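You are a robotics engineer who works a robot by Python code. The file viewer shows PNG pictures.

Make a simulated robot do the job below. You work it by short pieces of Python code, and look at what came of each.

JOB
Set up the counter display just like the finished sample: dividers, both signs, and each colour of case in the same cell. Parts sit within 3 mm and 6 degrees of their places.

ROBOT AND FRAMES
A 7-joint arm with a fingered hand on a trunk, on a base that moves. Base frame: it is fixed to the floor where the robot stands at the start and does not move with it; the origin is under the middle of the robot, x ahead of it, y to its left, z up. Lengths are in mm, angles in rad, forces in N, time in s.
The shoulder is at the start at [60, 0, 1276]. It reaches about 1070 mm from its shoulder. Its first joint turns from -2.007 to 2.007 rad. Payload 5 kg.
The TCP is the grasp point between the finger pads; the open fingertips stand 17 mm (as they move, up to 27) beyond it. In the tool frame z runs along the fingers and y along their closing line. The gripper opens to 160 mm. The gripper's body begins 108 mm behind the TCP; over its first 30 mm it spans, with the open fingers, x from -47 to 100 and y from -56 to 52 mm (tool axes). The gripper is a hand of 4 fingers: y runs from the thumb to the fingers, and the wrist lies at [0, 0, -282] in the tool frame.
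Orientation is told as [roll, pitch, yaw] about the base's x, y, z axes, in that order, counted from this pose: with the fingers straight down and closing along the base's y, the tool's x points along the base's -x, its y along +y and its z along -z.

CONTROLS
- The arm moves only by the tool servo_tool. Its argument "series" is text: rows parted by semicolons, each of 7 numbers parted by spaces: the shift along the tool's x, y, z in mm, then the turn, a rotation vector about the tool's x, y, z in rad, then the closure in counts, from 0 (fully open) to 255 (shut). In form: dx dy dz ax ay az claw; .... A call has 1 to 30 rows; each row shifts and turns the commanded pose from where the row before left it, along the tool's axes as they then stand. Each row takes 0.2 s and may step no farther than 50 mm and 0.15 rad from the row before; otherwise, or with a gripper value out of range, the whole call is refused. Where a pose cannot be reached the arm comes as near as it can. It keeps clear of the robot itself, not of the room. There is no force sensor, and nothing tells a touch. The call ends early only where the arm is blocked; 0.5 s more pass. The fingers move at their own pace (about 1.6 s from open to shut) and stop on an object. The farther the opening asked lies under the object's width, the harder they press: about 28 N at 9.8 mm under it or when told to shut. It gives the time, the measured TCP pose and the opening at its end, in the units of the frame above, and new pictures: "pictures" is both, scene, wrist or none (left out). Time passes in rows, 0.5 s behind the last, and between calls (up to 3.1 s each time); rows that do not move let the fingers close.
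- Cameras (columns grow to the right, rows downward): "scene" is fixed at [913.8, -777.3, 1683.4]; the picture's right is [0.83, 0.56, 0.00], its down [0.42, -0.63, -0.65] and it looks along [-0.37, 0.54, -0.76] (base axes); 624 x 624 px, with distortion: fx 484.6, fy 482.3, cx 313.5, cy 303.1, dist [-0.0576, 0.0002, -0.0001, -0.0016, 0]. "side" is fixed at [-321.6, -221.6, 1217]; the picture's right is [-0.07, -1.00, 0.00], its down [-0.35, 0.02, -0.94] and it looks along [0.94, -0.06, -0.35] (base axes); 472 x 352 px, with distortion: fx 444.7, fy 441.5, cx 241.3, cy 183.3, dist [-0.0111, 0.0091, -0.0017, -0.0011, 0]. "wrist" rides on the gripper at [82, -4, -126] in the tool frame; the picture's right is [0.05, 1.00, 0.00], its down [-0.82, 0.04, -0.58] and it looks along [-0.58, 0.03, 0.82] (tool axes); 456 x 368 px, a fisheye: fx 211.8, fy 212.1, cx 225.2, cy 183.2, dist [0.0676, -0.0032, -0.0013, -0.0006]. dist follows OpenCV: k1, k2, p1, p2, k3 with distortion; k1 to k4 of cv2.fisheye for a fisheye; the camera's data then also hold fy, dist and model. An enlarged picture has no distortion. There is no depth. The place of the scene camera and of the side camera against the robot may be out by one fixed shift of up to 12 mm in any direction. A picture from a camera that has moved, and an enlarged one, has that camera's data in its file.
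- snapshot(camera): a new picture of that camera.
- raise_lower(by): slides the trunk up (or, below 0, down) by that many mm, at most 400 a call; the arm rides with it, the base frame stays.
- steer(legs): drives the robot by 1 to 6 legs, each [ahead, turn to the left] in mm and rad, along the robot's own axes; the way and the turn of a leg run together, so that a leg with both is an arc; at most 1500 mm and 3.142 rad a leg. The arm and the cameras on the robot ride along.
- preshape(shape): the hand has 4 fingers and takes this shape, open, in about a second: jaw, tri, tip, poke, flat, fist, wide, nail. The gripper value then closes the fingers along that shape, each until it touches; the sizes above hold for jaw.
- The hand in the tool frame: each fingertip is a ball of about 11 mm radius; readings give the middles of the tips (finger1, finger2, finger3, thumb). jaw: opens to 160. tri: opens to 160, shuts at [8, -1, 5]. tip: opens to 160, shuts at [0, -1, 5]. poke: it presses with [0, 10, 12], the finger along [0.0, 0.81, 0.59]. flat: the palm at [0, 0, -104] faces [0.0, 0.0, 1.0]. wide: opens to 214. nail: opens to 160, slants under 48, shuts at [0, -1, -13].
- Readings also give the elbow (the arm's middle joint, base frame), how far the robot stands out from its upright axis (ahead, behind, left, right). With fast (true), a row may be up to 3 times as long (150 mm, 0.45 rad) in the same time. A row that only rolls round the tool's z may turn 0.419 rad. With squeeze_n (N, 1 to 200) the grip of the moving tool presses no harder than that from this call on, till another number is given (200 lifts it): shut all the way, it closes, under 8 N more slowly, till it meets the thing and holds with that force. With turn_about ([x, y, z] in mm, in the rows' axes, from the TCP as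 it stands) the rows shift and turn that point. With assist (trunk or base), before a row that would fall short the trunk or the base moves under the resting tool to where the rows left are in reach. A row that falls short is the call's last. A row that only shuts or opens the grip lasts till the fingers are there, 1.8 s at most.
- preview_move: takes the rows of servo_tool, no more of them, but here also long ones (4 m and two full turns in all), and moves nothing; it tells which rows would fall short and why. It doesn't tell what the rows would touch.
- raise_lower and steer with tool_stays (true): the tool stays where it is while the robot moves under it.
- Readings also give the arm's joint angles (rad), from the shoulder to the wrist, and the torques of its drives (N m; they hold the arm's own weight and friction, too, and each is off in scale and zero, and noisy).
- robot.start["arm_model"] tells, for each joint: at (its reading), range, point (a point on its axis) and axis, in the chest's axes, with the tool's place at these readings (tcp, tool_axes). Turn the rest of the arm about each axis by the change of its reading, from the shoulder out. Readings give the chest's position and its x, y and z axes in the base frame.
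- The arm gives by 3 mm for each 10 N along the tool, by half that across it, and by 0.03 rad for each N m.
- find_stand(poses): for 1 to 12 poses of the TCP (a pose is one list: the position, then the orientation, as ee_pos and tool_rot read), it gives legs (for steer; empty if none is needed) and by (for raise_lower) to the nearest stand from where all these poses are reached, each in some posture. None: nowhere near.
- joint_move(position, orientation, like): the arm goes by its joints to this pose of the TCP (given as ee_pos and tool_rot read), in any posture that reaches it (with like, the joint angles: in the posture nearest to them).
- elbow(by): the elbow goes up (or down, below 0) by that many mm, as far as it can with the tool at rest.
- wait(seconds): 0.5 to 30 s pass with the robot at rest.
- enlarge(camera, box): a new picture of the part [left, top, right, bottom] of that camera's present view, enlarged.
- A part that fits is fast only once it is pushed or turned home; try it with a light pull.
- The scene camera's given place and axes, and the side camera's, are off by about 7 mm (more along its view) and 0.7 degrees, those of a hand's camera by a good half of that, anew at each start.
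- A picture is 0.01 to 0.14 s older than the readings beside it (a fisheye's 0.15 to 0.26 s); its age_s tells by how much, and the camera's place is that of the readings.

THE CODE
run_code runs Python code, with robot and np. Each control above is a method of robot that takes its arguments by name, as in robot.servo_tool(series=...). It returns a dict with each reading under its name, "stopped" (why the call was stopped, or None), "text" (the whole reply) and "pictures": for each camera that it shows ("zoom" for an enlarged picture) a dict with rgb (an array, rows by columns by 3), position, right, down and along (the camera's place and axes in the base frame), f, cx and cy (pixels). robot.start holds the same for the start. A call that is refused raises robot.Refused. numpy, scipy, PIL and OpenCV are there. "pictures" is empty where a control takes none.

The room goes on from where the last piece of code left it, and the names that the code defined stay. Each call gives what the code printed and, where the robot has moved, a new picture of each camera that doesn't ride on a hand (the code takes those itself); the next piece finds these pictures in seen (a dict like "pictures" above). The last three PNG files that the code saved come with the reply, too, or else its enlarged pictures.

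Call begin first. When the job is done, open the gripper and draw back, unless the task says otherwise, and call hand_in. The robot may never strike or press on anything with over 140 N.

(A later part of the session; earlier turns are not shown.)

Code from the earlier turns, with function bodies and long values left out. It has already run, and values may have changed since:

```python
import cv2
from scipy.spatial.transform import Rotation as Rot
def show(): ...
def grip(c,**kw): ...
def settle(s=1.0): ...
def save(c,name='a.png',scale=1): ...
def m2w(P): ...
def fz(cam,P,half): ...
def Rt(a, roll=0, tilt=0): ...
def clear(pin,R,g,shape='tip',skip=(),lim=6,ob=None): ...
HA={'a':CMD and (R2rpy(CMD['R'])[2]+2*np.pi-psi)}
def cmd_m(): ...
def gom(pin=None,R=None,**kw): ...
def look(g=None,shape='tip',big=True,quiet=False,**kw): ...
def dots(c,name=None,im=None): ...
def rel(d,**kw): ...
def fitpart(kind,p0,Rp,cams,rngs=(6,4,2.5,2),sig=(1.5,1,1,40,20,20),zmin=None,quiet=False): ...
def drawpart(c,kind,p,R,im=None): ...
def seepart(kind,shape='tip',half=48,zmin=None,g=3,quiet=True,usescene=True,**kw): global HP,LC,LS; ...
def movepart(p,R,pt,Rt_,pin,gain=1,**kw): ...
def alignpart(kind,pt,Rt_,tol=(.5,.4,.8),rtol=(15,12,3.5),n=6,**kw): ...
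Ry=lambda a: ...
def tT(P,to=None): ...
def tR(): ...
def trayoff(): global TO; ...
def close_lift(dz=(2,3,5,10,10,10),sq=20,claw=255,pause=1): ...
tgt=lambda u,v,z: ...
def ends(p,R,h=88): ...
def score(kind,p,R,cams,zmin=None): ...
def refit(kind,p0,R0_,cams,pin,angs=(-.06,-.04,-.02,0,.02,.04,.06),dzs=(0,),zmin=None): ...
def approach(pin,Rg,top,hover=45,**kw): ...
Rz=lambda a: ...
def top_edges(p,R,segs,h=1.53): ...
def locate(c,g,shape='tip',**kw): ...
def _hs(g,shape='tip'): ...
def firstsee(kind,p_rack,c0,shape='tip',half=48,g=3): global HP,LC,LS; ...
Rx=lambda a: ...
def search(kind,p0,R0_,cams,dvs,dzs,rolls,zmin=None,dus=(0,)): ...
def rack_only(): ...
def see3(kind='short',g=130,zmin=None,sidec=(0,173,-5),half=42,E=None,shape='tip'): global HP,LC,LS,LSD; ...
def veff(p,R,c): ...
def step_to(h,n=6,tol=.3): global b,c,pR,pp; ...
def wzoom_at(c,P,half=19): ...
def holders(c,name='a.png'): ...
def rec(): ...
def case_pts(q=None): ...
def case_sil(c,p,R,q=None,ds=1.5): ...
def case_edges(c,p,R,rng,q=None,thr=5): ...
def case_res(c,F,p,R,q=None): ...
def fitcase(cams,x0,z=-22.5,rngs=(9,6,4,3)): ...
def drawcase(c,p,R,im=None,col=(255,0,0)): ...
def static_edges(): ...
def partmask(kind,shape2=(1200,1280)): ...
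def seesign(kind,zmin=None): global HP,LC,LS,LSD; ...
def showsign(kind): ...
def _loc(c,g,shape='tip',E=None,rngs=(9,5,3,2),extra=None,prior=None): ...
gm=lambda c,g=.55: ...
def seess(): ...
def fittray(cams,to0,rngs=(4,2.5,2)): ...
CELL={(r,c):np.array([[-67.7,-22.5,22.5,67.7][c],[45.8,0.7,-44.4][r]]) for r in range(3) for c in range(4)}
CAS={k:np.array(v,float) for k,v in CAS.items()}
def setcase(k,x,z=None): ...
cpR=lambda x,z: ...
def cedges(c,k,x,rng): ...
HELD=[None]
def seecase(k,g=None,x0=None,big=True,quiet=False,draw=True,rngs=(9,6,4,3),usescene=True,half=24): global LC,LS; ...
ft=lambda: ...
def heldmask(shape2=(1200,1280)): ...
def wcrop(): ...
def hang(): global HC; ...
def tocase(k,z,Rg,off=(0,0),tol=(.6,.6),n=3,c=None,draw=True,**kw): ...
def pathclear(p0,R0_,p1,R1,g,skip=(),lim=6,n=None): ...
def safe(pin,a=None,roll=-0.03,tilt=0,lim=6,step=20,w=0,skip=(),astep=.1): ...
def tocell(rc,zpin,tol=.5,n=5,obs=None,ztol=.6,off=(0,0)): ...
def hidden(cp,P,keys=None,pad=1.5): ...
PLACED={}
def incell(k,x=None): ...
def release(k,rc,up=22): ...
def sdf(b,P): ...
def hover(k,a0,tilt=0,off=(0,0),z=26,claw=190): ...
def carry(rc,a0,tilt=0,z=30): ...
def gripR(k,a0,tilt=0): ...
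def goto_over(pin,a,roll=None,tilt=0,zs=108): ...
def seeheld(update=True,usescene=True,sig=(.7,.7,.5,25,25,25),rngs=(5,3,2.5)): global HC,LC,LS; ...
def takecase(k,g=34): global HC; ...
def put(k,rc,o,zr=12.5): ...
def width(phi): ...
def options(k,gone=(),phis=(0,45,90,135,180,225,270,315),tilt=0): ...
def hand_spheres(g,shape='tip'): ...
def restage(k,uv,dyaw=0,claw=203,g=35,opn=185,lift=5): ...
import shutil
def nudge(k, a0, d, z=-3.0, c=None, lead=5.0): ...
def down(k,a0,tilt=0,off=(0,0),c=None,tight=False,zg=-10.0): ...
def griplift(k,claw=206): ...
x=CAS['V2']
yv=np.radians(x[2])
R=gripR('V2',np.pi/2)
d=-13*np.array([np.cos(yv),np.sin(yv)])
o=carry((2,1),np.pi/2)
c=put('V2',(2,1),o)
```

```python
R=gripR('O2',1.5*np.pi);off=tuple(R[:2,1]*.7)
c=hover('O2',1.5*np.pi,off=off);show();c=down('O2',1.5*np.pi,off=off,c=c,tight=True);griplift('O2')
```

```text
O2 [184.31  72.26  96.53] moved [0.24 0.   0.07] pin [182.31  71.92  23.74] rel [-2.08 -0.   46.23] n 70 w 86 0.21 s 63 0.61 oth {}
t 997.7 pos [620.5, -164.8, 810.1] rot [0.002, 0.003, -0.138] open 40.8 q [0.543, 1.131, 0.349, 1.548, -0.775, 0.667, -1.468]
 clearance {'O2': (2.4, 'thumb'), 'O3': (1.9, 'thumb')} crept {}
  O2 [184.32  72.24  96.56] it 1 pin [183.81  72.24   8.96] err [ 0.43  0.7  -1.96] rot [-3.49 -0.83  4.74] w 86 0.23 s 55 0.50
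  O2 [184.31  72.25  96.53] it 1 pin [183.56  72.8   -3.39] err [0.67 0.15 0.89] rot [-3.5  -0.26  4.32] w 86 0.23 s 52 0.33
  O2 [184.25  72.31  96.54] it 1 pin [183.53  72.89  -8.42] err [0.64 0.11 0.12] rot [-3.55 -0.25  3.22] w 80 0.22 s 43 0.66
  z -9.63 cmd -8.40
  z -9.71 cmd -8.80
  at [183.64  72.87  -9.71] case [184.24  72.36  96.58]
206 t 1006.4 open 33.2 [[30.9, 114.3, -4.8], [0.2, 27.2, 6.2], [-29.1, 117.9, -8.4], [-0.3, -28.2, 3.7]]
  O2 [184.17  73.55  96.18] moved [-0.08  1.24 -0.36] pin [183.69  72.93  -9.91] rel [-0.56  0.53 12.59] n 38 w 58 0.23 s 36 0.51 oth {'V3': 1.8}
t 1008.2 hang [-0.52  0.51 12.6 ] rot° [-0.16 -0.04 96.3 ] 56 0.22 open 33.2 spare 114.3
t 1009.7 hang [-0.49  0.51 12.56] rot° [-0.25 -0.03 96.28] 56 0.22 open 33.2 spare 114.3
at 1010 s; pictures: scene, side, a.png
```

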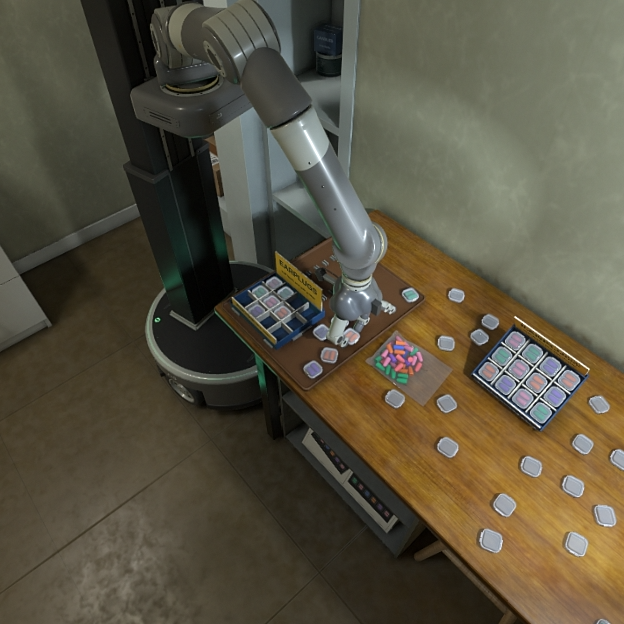

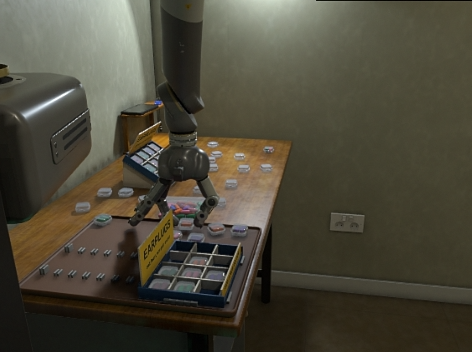

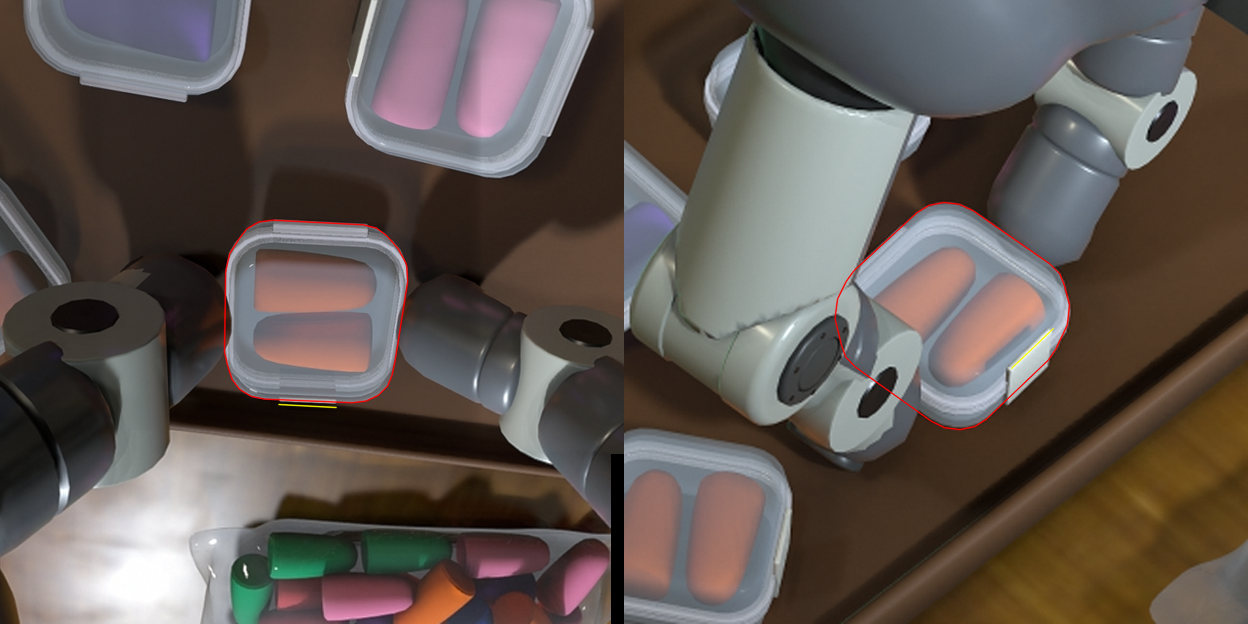

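```python
T_=tgt(*CELL[0,3],0);rel([0,0,20],step=8,w=0);p_,_=cmd_m();safe([p_[0],p_[1],108],HA['a'],0,step=15,lim=5)
safe([T_[0],T_[1]-3,108],1.5*np.pi,0,step=20,w=.8);t=trayoff();o=seeheld();show()
safe([T_[0],T_[1]-2,40],1.5*np.pi,0,step=10,lim=3,w=.8)
def seeblind():
    global LC,LS
    c=look(g=34,quiet=True,extra=heldmask());p=c['pin']+c['R']@HC[0];R=c['R']@HC[1]
    s=fz('scene',m2w(p+[0,0,8]),24);sd=fz('side',m2w(p+[0,0,8]),24);LC,LS=c,s
    print(' held(blind)',p,'rot°',np.degrees(Rot.from_matrix(R).as_euler('xyz')),'pin',c['pin'],'n',c['n_ok'],'%.2f'%c['med'],'sd',c['sd'][:3])
    save(np.hstack([cv2.resize(drawcase(sd,p,R),(837,624)),drawcase(s,p,R)]),'a.png');return p,R,c
o=seeblind();save(dots(o[2]),'b.png',.8)
```

```text
tray offset [-0.61  0.67  0.58]
 held [66.93 42.46 94.73] rot° [-0.16  0.16 -0.17] pin [ 66.29  42.98 107.37] d [ 0.05 -0.05 -0.08 -0.13  9.96 -1.82] n 365 0.49 [(57, 0.28), (28, 1.02)]
t 1017.3 pos [501.0, -164.9, 893.1] rot [0.005, 0.001, -1.815] open 33.1 q [0.403, 0.757, 0.049, 2.025, -0.195, 0.412, -0.14]
 held(blind) [67.4  42.91 27.33] rot° [-0.21  0.51 -0.41] pin [66.84 43.44 39.96] n 295 0.52 sd [0.04 0.05 0.05]
at 1020 s; pictures: scene, side, a.png, b.png
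```

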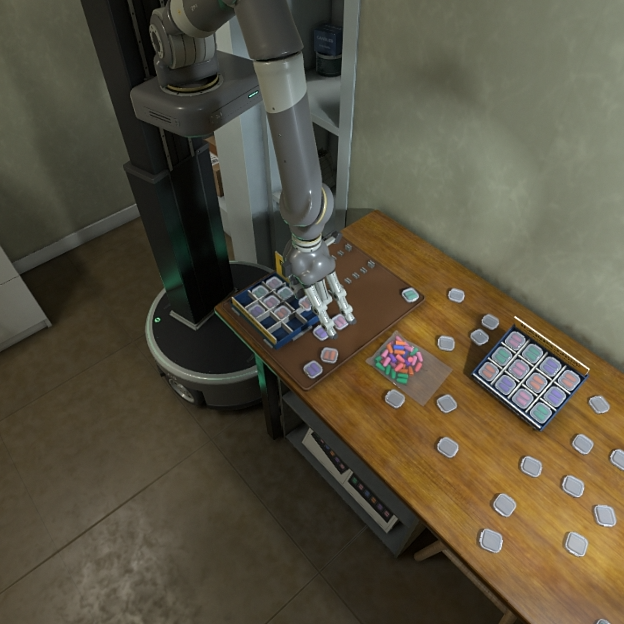

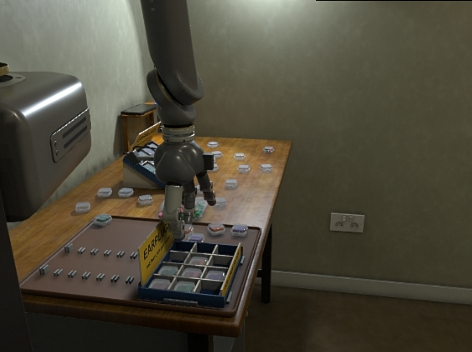

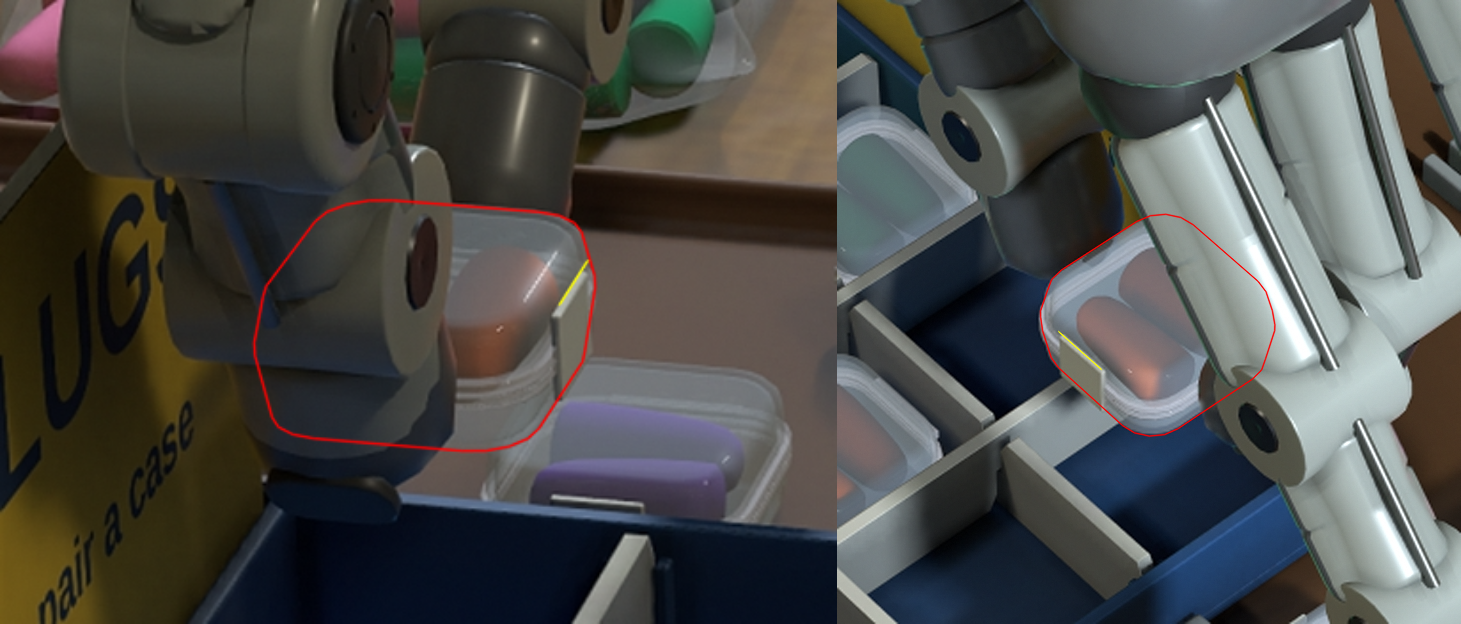

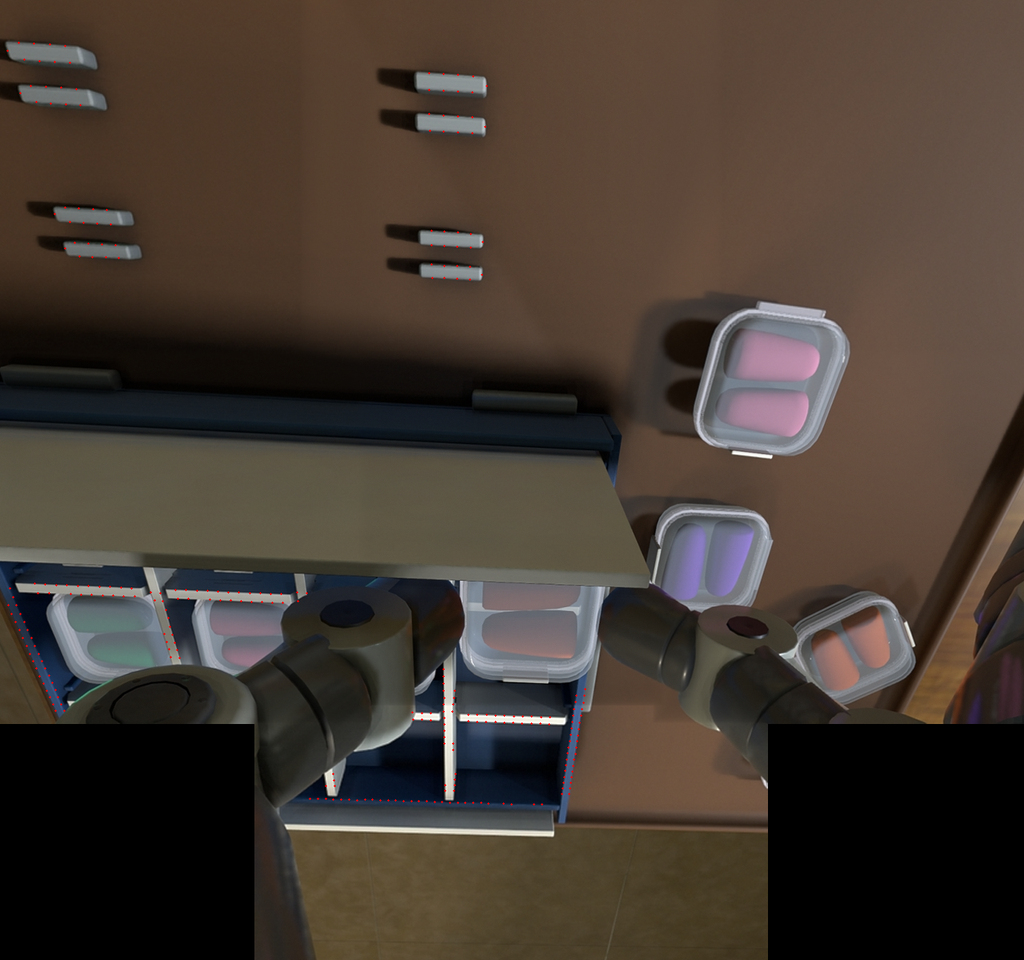

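```python
def tocell(rc,zpin,tol=.5,n=5,obs=None,ztol=.6,off=(0,0),blind=False):
    T_=tgt(*(CELL[rc]+off),0)
    for i in range(n+1):
        p,R,c=obs if obs is not None else (seeblind() if blind else seeheld(usescene=False));obs=None
        assert c['n_ok']>60
        ctr=p+R@[0,0,8];e=np.r_[T_[:2]-ctr[:2],zpin-c['pin'][2]];er=Rot.from_matrix(tR()@R.T).as_rotvec()
        ax=c['R'][:,1];er=er-ax*(er@ax)
        if (np.abs(e[:2]).max()<tol and abs(e[2])<ztol and np.linalg.norm(er)<.018) or i==n: break
        assert np.linalg.norm(e[:2])<6 and np.linalg.norm(er)<.15
        g_=np.where(np.abs(e)>1.5,.9,.55);g_[2]=1 if abs(e[2])>2 else .55;dR=Rot.from_rotvec(er*.8).as_matrix() if np.linalg.norm(er)>.012 else np.eye(3)
        p0,Rc=cmd_m();gom(p0+e*g_+(dR@(c['pin']-ctr)-(c['pin']-ctr)),dR@Rc,w=.6,step=3)
    print('  cell err',e,'rot°',np.degrees(er));return p,R,c
o=tocell((0,3),19,tol=1.2,ztol=1.5,obs=o,blind=True);o=tocell((0,3),12.6,obs=o,n=6,tol=.7,ztol=1.0,blind=True);save(dots(o[2]),'b.png',.6)
```

```text
held(blind) [66.2  46.38  5.97] rot° [-0.28  0.66 -0.41] pin [65.67 46.93 18.6 ] n 230 0.45 sd [0.03 0.03 0.05]
  cell err [0.77 0.08 0.4 ] rot° [-0.   -0.66  0.44]
 held(blind) [66.6  46.16  0.41] rot° [-0.3   0.08  0.13] pin [65.94 46.71 13.04] n 182 0.30 sd [0.03 0.04 0.05]
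  cell err [ 0.45  0.3  -0.44] rot° [ 0.   -0.09 -0.09]
at 1024 s; pictures: scene, side, a.png, b.png
```

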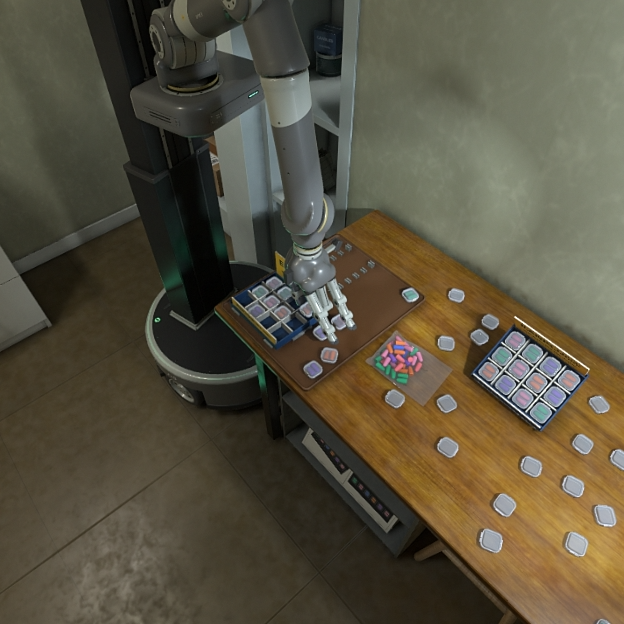

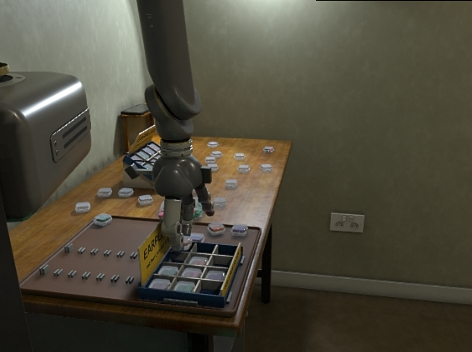

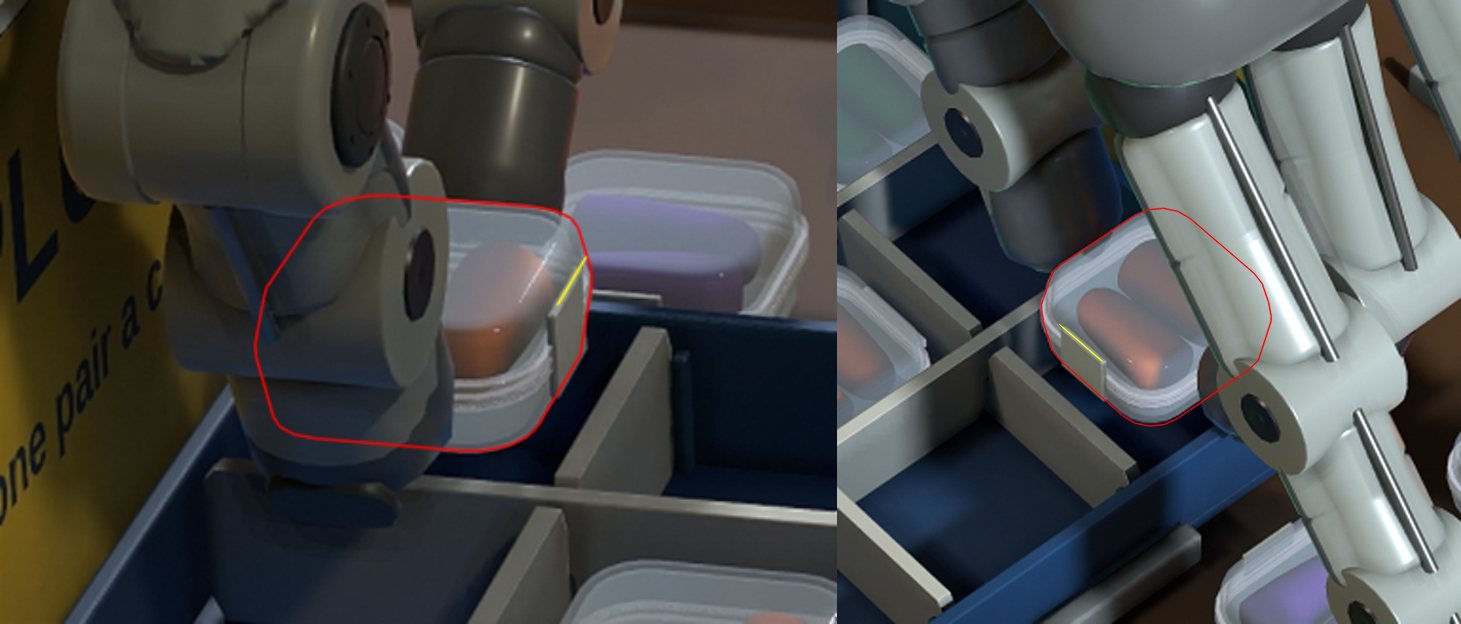

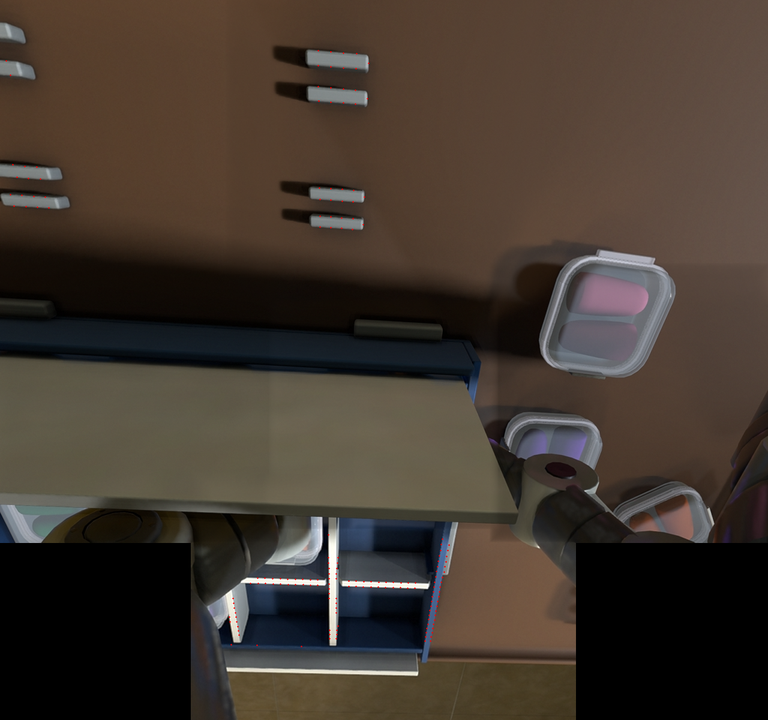

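```python
def release(k,rc,up=22,fwd=0):
    grip(192);settle(.6);HELD[0]=None;PLACED[k]=rc;T_=tgt(*CELL[rc],0);setcase(k,[T_[0],T_[1],0],z=-19.5)
    rel([0,0,up],step=6,w=0 if fwd else .6)
    if fwd: rel([0,-fwd,10],step=12,w=.6)
    x,c=seecase(k,rngs=(14,9,6,4,3));setcase(k,x);print('IN CELL',k,rc,incell(k));return c
c=release('O2',(0,3),fwd=70)
```

```text
O2 [66.34 46.35  0.28] moved [-0.72 -0.16  0.28] pin [ 66.46 -24.    45.61] rel [70.47 -0.37 64.98] n 461 w 60 0.13 s 2 1.30 oth {}
IN CELL O2 (0, 3) [-0.72 -0.16  0.25]
at 1029 s; pictures: scene, side, a.png
```

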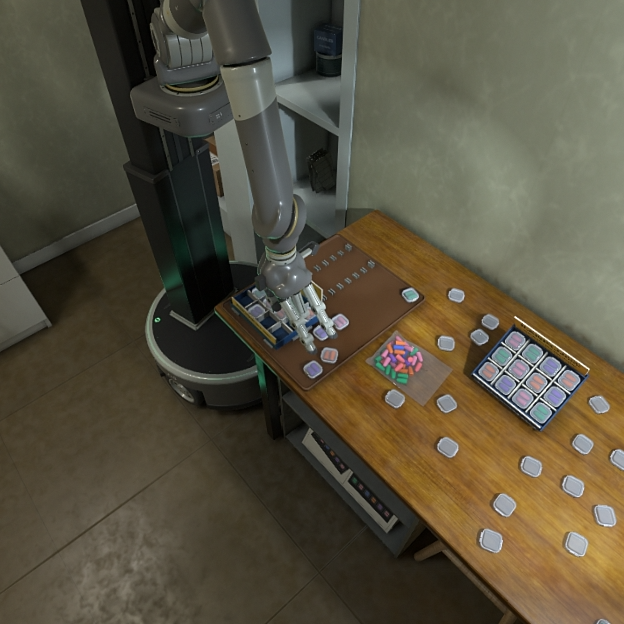

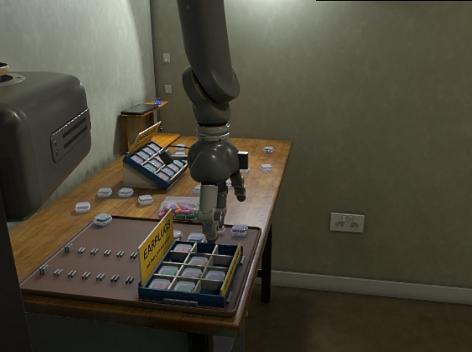

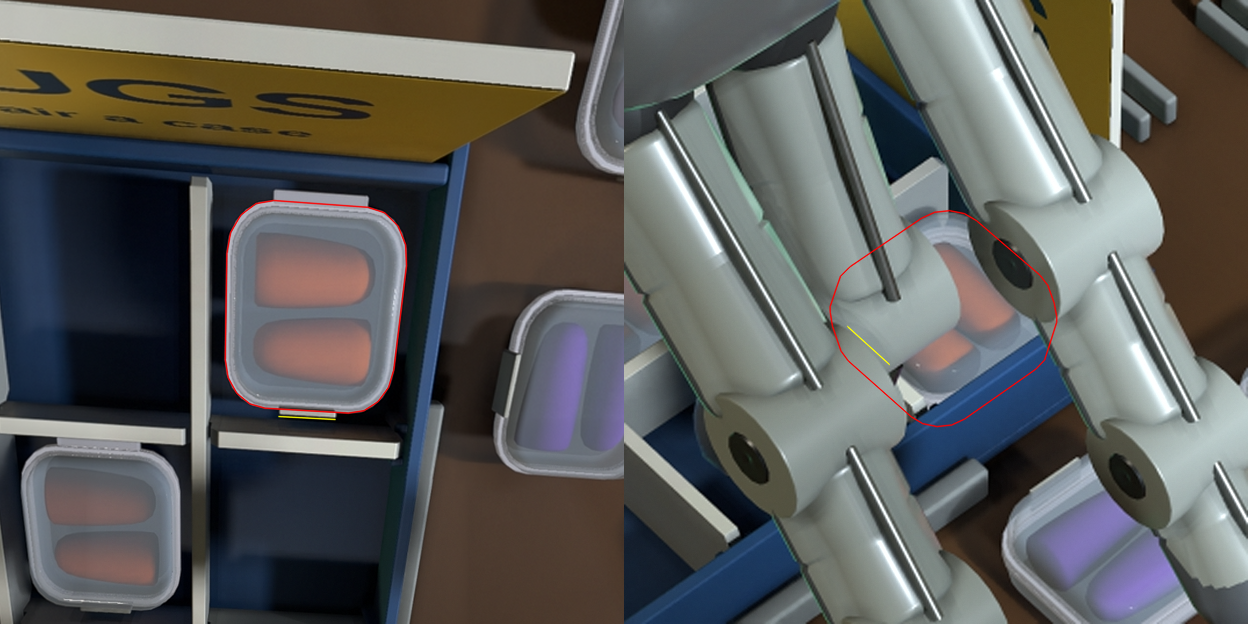

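```python
x=CAS['O3'];R=gripR('O3',np.pi/2);d=-8*R[:2,1]
print(pathclear(np.r_[x[:2],-4],R,np.r_[x[:2]+d*13/8,-4],R,40,skip=('O3',),lim=6),clear(np.r_[x[:2]+d,-10],R,40,'tip2',skip=('O3','mat','table'),lim=6))
c=hover('O3',np.pi/2);c=nudge('O3',np.pi/2,d,z=-4,c=c,lead=4.5);c=down('O3',np.pi/2,c=c)
```

```text
{'mat': (4.8, 'thumbnail'), 'rimR': (5.3, 'fingernail'), 'V3': (2.0, 'finger'), 'V1': (3.9, 'thumb')} {'rimR': (5.8, 'finger'), 'rimF': (5.5, 'crept'), 'V1': (4.9, 'thumb'), 'V3': (2.9, 'finger')}
  O3 [187.1    4.19 126.35] moved [0.04 0.2  0.67] pin [185.36   3.41  25.54] rel [ 1.72  0.21 48.05] n 164 w 87 0.27 s 0 9.00 oth {}
  O3 [187.11   4.31 126.32] it 1 pin [186.86   3.43   7.27] err [ 0.25  0.88 -0.27] rot [-1.41  3.88  4.54] w 86 0.24 s 0 9.00
  O3 [187.11   4.31 126.3 ] it 3 pin [186.86   4.03  -4.43] err [0.25 0.28 0.43] rot [-1.54  3.85  4.79] w 86 0.24 s 0 9.00
  O3 [183.06  10.27 125.33] moved [ 0.63 -0.42 -1.02] pin [182.57  10.27  -4.61] rel [ 0.34  0.28 17.89] n 97 w 86 0.24 s 0 9.00 oth {'V1': 1.5, 'V3': 1.2}
 clearance {'O3': (2.4, 'finger'), 'V3': (2.7, 'finger')} crept {}
  O3 [183.01  10.28 125.28] it 2 pin [183.35   9.82  -7.71] err [-0.34  0.45 -0.59] rot [-0.92 -1.17 -5.17] w 79 0.22 s 0 9.00
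  z -9.46 cmd -9.78
  z -10.04 cmd -10.31
  at [182.15  10.76 -10.04] case [182.99  10.13 125.29]
at 1047 s; pictures: scene, side, a.png
```

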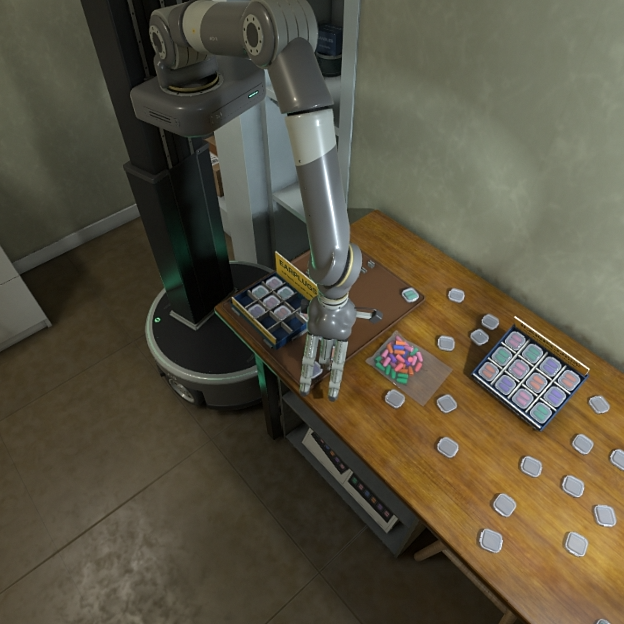

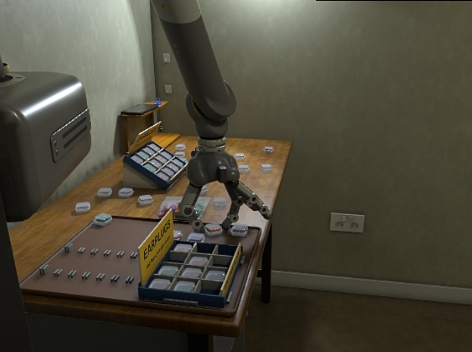

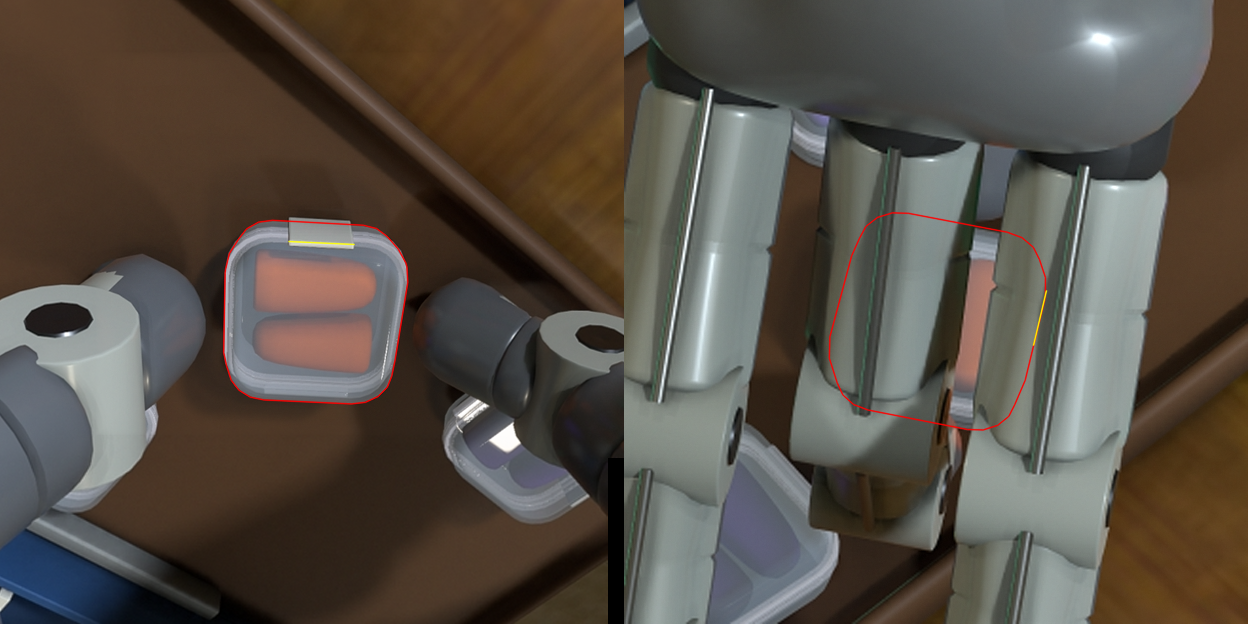

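```python
griplift('O3');o=carry((2,0),np.pi/2);print(clear(np.r_[tgt(*CELL[2,0],0)[:2],12],o[2]['R'],34,lim=10));c=put('O3',(2,0),o)
```

```text
206 t 1048.5 open 33.3 [[30.4, 115.0, -6.1], [-0.6, 27.0, 5.4], [-30.2, 116.2, -8.2], [-0.3, -27.4, 4.6]]
  O3 [182.63  10.58 125.41] moved [-0.38  0.3   0.14] pin [182.07  10.74 -10.46] rel [ 0.38  0.49 12.04] n 83 w 57 0.29 s 0 9.00 oth {'P3': 1.1, 'V1': 1.8}
t 1050.0 hang [ 0.37  0.38 12.15] rot° [  0.44  -0.4  125.51] 56 0.29 open 33.3 spare 115.0
t 1051.5 hang [ 0.35  0.36 12.15] rot° [  0.6   -0.53 125.5 ] 56 0.31 open 33.3 spare 115.0
tray offset [-0.45  0.73 -0.88]
 held [-72.07 -44.83  18.69] rot° [ 1.15 -0.46 -0.3 ] pin [-71.69 -44.55  30.87] d [ 0.01  0.02 -0.03 10.97 -3.68 -0.62] n 237 0.14 [(55, 0.29), (31, 0.86)]
{'wl': (1.4, 'finger'), 'S-45': (1.1, 'thumb'), 'V2': (1.7, 'thumbnail')}
 held [-67.68 -45.53   7.68] rot° [ 1.66 -0.55 -0.6 ] pin [-67.36 -45.22  19.74] d [ 0.04  0.01  0.11 11.44 -0.34 -5.3 ] n 266 0.21 [(56, 0.33)]
 held [-66.62 -43.02   7.33] rot° [ 1.86 -0.24 -0.08] pin [-66.22 -42.72  19.45] d [-0.02  0.05 -0.06  6.4   0.32  1.17] n 265 0.20 [(60, 0.27)]
 held [-68.87 -42.97   7.08] rot° [ 2.18 -0.23 -0.19] pin [-68.47 -42.71  19.23] d [ 0.    0.04 -0.02  5.72  0.82 -1.06] n 261 0.19 [(57, 0.34)]
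  cell err [ 0.71 -0.34 -0.23] rot° [-0.    0.24  0.12]
 held [-69.99 -43.48   0.19] rot° [ 2.27 -0.12  0.01] pin [-69.55 -43.28  12.45] d [-0.04  0.05 -0.12  1.66  1.28  2.95] n 253 0.21 [(60, 0.28)]
 held [-67.62 -43.99   0.12] rot° [ 2.43 -0.14 -0.01] pin [-67.18 -43.81  12.36] d [-0.    0.02  0.02  2.49  0.21 -0.25] n 265 0.21 [(56, 0.35)]
  cell err [-0.54  0.72  0.14] rot° [-0.    0.16 -0.06]
  O3 [-68.95 -42.54  -0.83] moved [-0.77  1.06 -0.83] pin [-66.95 -43.2   33.24] rel [-0.63  1.68 52.75] n 323 w 46 0.32 s 27 0.28 oth {}
IN CELL O3 (2, 0) [-0.77  1.06 -0.78]
at 1070 s; pictures: scene, side, a.png
```

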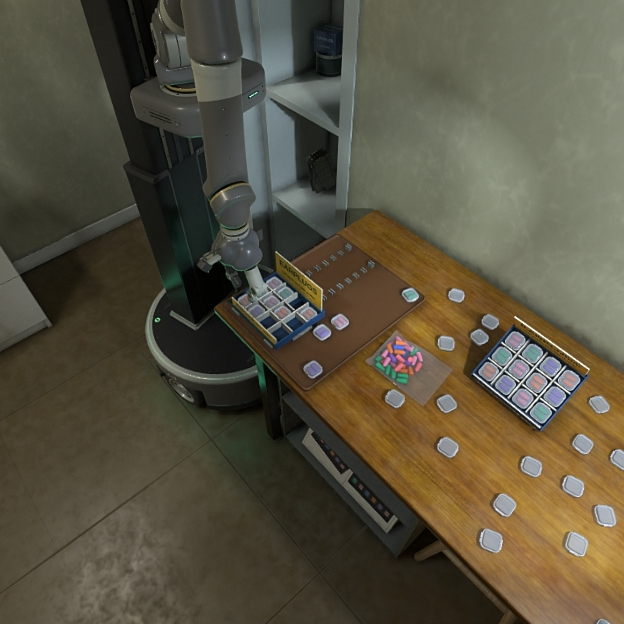

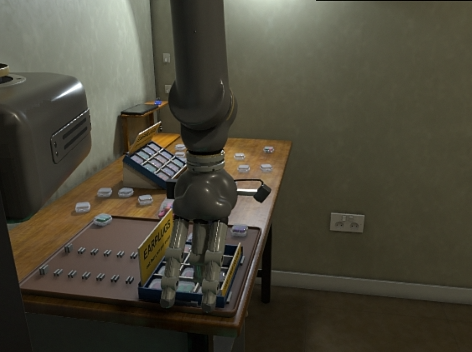

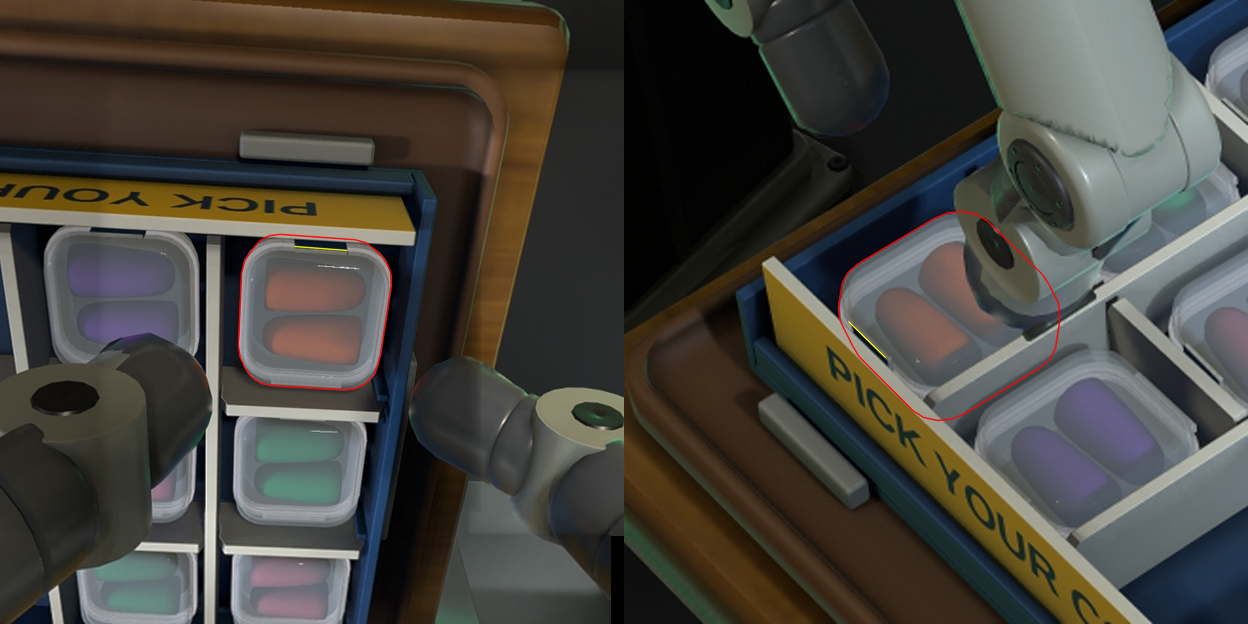

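```python
x=CAS['V3'];R=gripR('V3',1.5*np.pi);d=-20*R[:2,1];T_=tgt(*CELL[0,2],0)
print(pathclear(np.r_[x[:2],-3],R,np.r_[x[:2]+d*25/20,-3],R,40,skip=('V3',),lim=6))
for tl in(.25,):
    print(Rt(1.5*np.pi,0,tl)[:,2],clear(np.r_[x[:2]+d,-8.5],gripR('V3',1.5*np.pi,tl),40,'tip2',skip=('V3','mat'),lim=6),clear(np.r_[T_[:2],13.5],Rt(1.5*np.pi,0,tl),34,'tip2',lim=12))
c=hover('V3',1.5*np.pi);c=nudge('V3',1.5*np.pi,d,z=-2.8,c=c);show()
```

```text
{'mat': (5.8, 'thumbnail'), 'rimR': (-0.4, 'fingernail')}
[ 0.    0.25 -0.97] {'rimR': (4.9, 'finger'), 'table': (1.9, 'thumbnail')} {'V1': (11.6, 'crept'), 'S0': (2.9, 'thumb'), 'S45': (0.9, 'fingernail'), 'bs': (7.4, 'crept'), 'G3': (3.0, 'thumbnail'), 'O2': (3.3, 'fingernail')}
  V3 [190.84 -49.44  -4.06] moved [0.29 0.13 0.16] pin [187.01 -49.52  26.1 ] rel [ 0.23  3.66 48.61] n 99 w 86 0.16 s 48 0.62 oth {'V1': 1.2}
  V3 [190.84 -49.5   -4.16] it 2 pin [191.66 -49.12   7.22] err [-0.81 -0.37 -0.22] rot [-1.45  1.89  0.66] w 86 0.17 s 42 0.58
  V3 [190.85 -49.43  -4.06] it 3 pin [191.34 -49.7   -3.01] err [-0.49  0.27  0.21] rot [-4.4   2.28 -1.92] w 81 0.19 s 37 0.67
  V3 [171.55 -45.87  -6.31] moved [ 0.66  2.1  -2.25] pin [171.27 -48.05  -3.43] rel [ 2.14  0.06 19.08] n 85 w 86 0.17 s 33 0.74 oth {'V1': 1.3}
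t 1094.7 pos [581.1, -279.5, 783.8] rot [-0.001, 0.003, -1.891] open 40.0 q [0.531, 1.162, 0.051, 1.487, -0.241, 0.574, -0.257]
at 1095 s; pictures: scene, side, a.png
```

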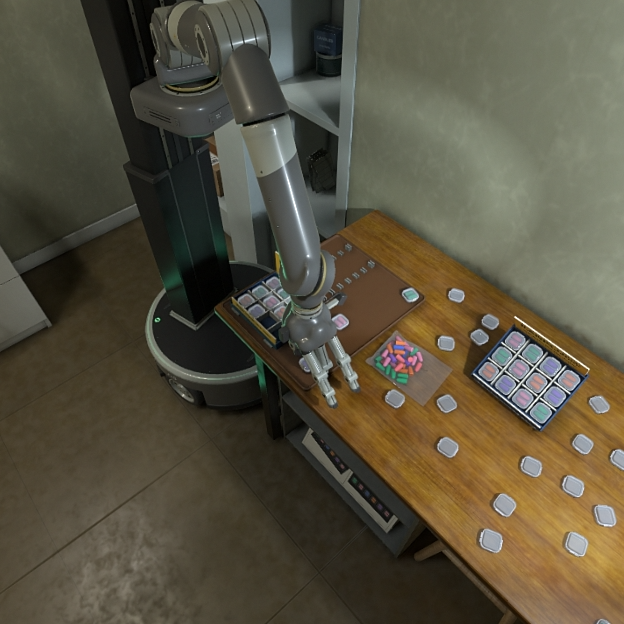

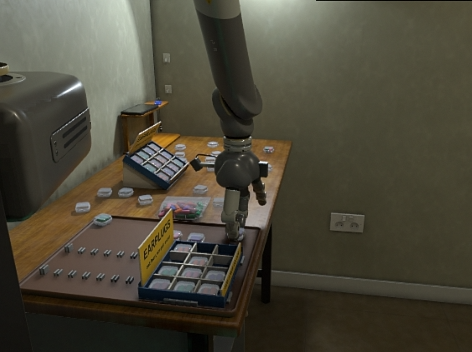

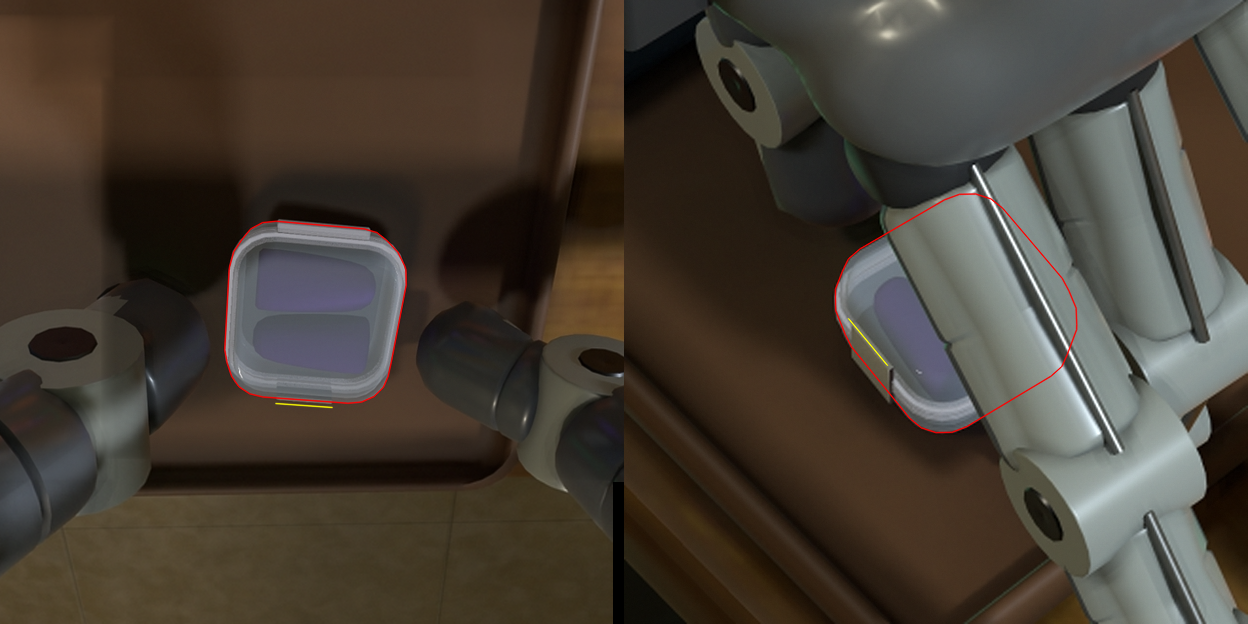

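```python
rel([0,0,18],step=5,w=0);x=CAS['V3'];safe([x[0],x[1],15],1.5*np.pi+np.radians(x[2]),0,0.25,lim=2,w=.6)
c=down('V3',1.5*np.pi,tilt=0.25,zg=-8.6)
griplift('V3');rel([0,0,4],step=4,w=0);rel([0,18,0],step=18,w=0);rel([0,-18,0],step=18,w=.6);hang();print(np.linalg.norm(HC[0]))
```

```text
clearance {'V3': (2.7, 'finger')} crept {}
  V3 [171.56 -45.81  -6.46] it 1 pin [171.22 -45.7    7.56] err [ 0.33 -0.11 -0.56] rot [-0.84  2.28 -2.82] w 81 0.20 s 0 9.00
  V3 [171.47 -45.8   -6.41] it 2 pin [171.27 -46.11  -6.56] err [ 0.2   0.31 -0.34] rot [-0.07  2.86 -3.28] w 79 0.25 s 0 9.00
  z -7.81 cmd -8.15
  z -7.84 cmd -8.88
  z -8.54 cmd -9.59
  at [170.79 -46.9   -8.54] case [171.48 -45.83  -6.43]
206 t 1107.4 open 32.5 [[29.8, 114.8, -7.0], [-0.7, 26.3, 6.7], [-30.8, 114.7, -8.3], [-0.6, -29.6, 4.2]]
  V3 [169.78 -45.68  -6.77] moved [-1.69  0.12 -0.35] pin [170.56 -47.14  -8.78] rel [-2.08 -0.95 13.63] n 92 w 53 0.17 s 0 9.00 oth {}
t 1109.2 hang [-2.09 -0.58 13.95] rot° [ 0.05  0.48 -6.31] 52 0.18 open 32.4 spare 114.8
t 1110.7 hang [-2.08 -0.69 14.07] rot° [ 0.08  0.38 -6.72] 53 0.16 open 31.4 spare 114.8
t 1113.4 hang [-2.08 -0.67 14.1 ] rot° [ 0.14  0.33 -6.71] 53 0.17 open 31.4 spare 114.8
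14.271829368951746
at 1113 s; pictures: scene, side, a.png
```

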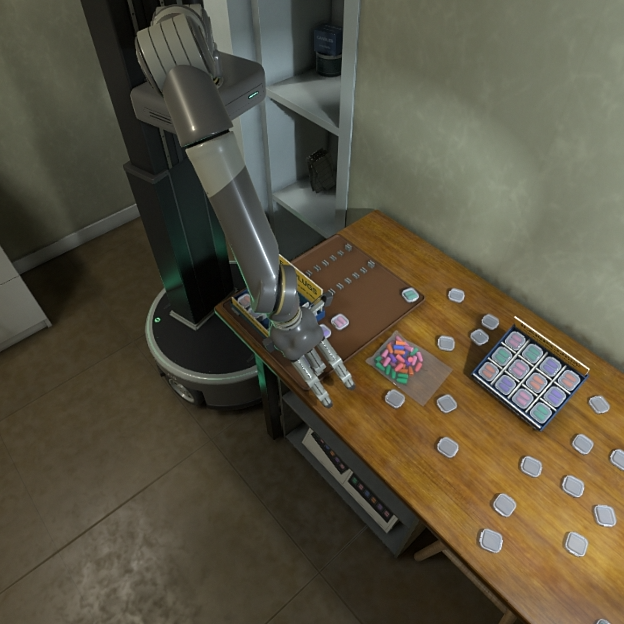

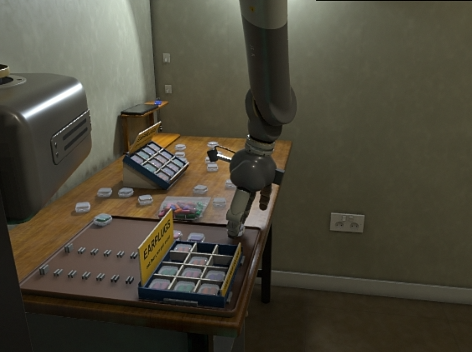

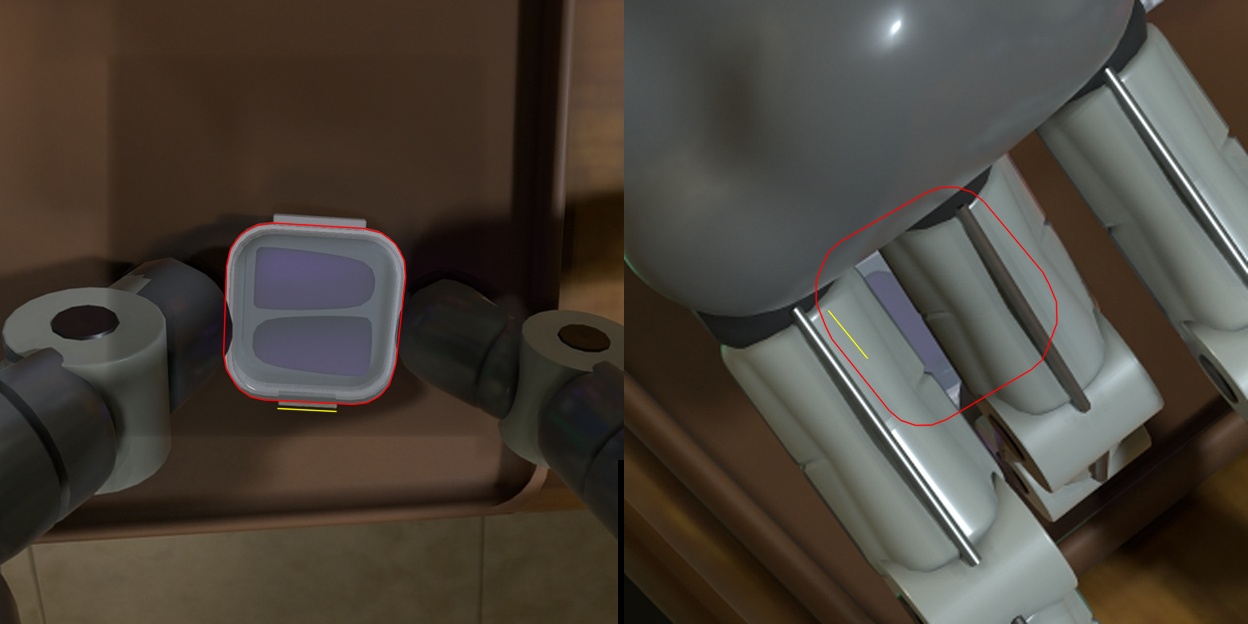

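```python
T_=tgt(*CELL[0,2],0);goto_over([T_[0],T_[1]-28,42],1.5*np.pi,tilt=.25);t=trayoff();o=seeheld();shutil.copy('a.png','c.png')
safe([T_[0],T_[1]-2.5,36],1.5*np.pi,0,.25,step=8,lim=3,w=.8);o=seeblind();save(dots(o[2]),'b.png',.7);show()
```

```text
tray offset [-0.52  0.9  -2.89]
 held [19.28 21.36 28.76] rot° [ 0.31  0.59 -0.78] pin [19.83 20.03 43.15] d [ 0.09 -0.11 -0.2   6.09  6.34 -1.68] n 443 0.54 [(41, 0.32), (0, None)]
 held(blind) [19.03 46.01 21.95] rot° [ 0.2   0.63 -0.8 ] pin [19.58 44.71 36.34] n 410 0.45 sd [0.03 0.04 0.03]
t 1119.5 pos [455.9, -154.8, 822.7] rot [0.002, 0.251, -1.822] open 31.2 q [0.812, 0.955, 0.302, 2.049, -0.112, 0.29, -0.405]
at 1119 s; pictures: scene, side, c.png, a.png, b.png
```

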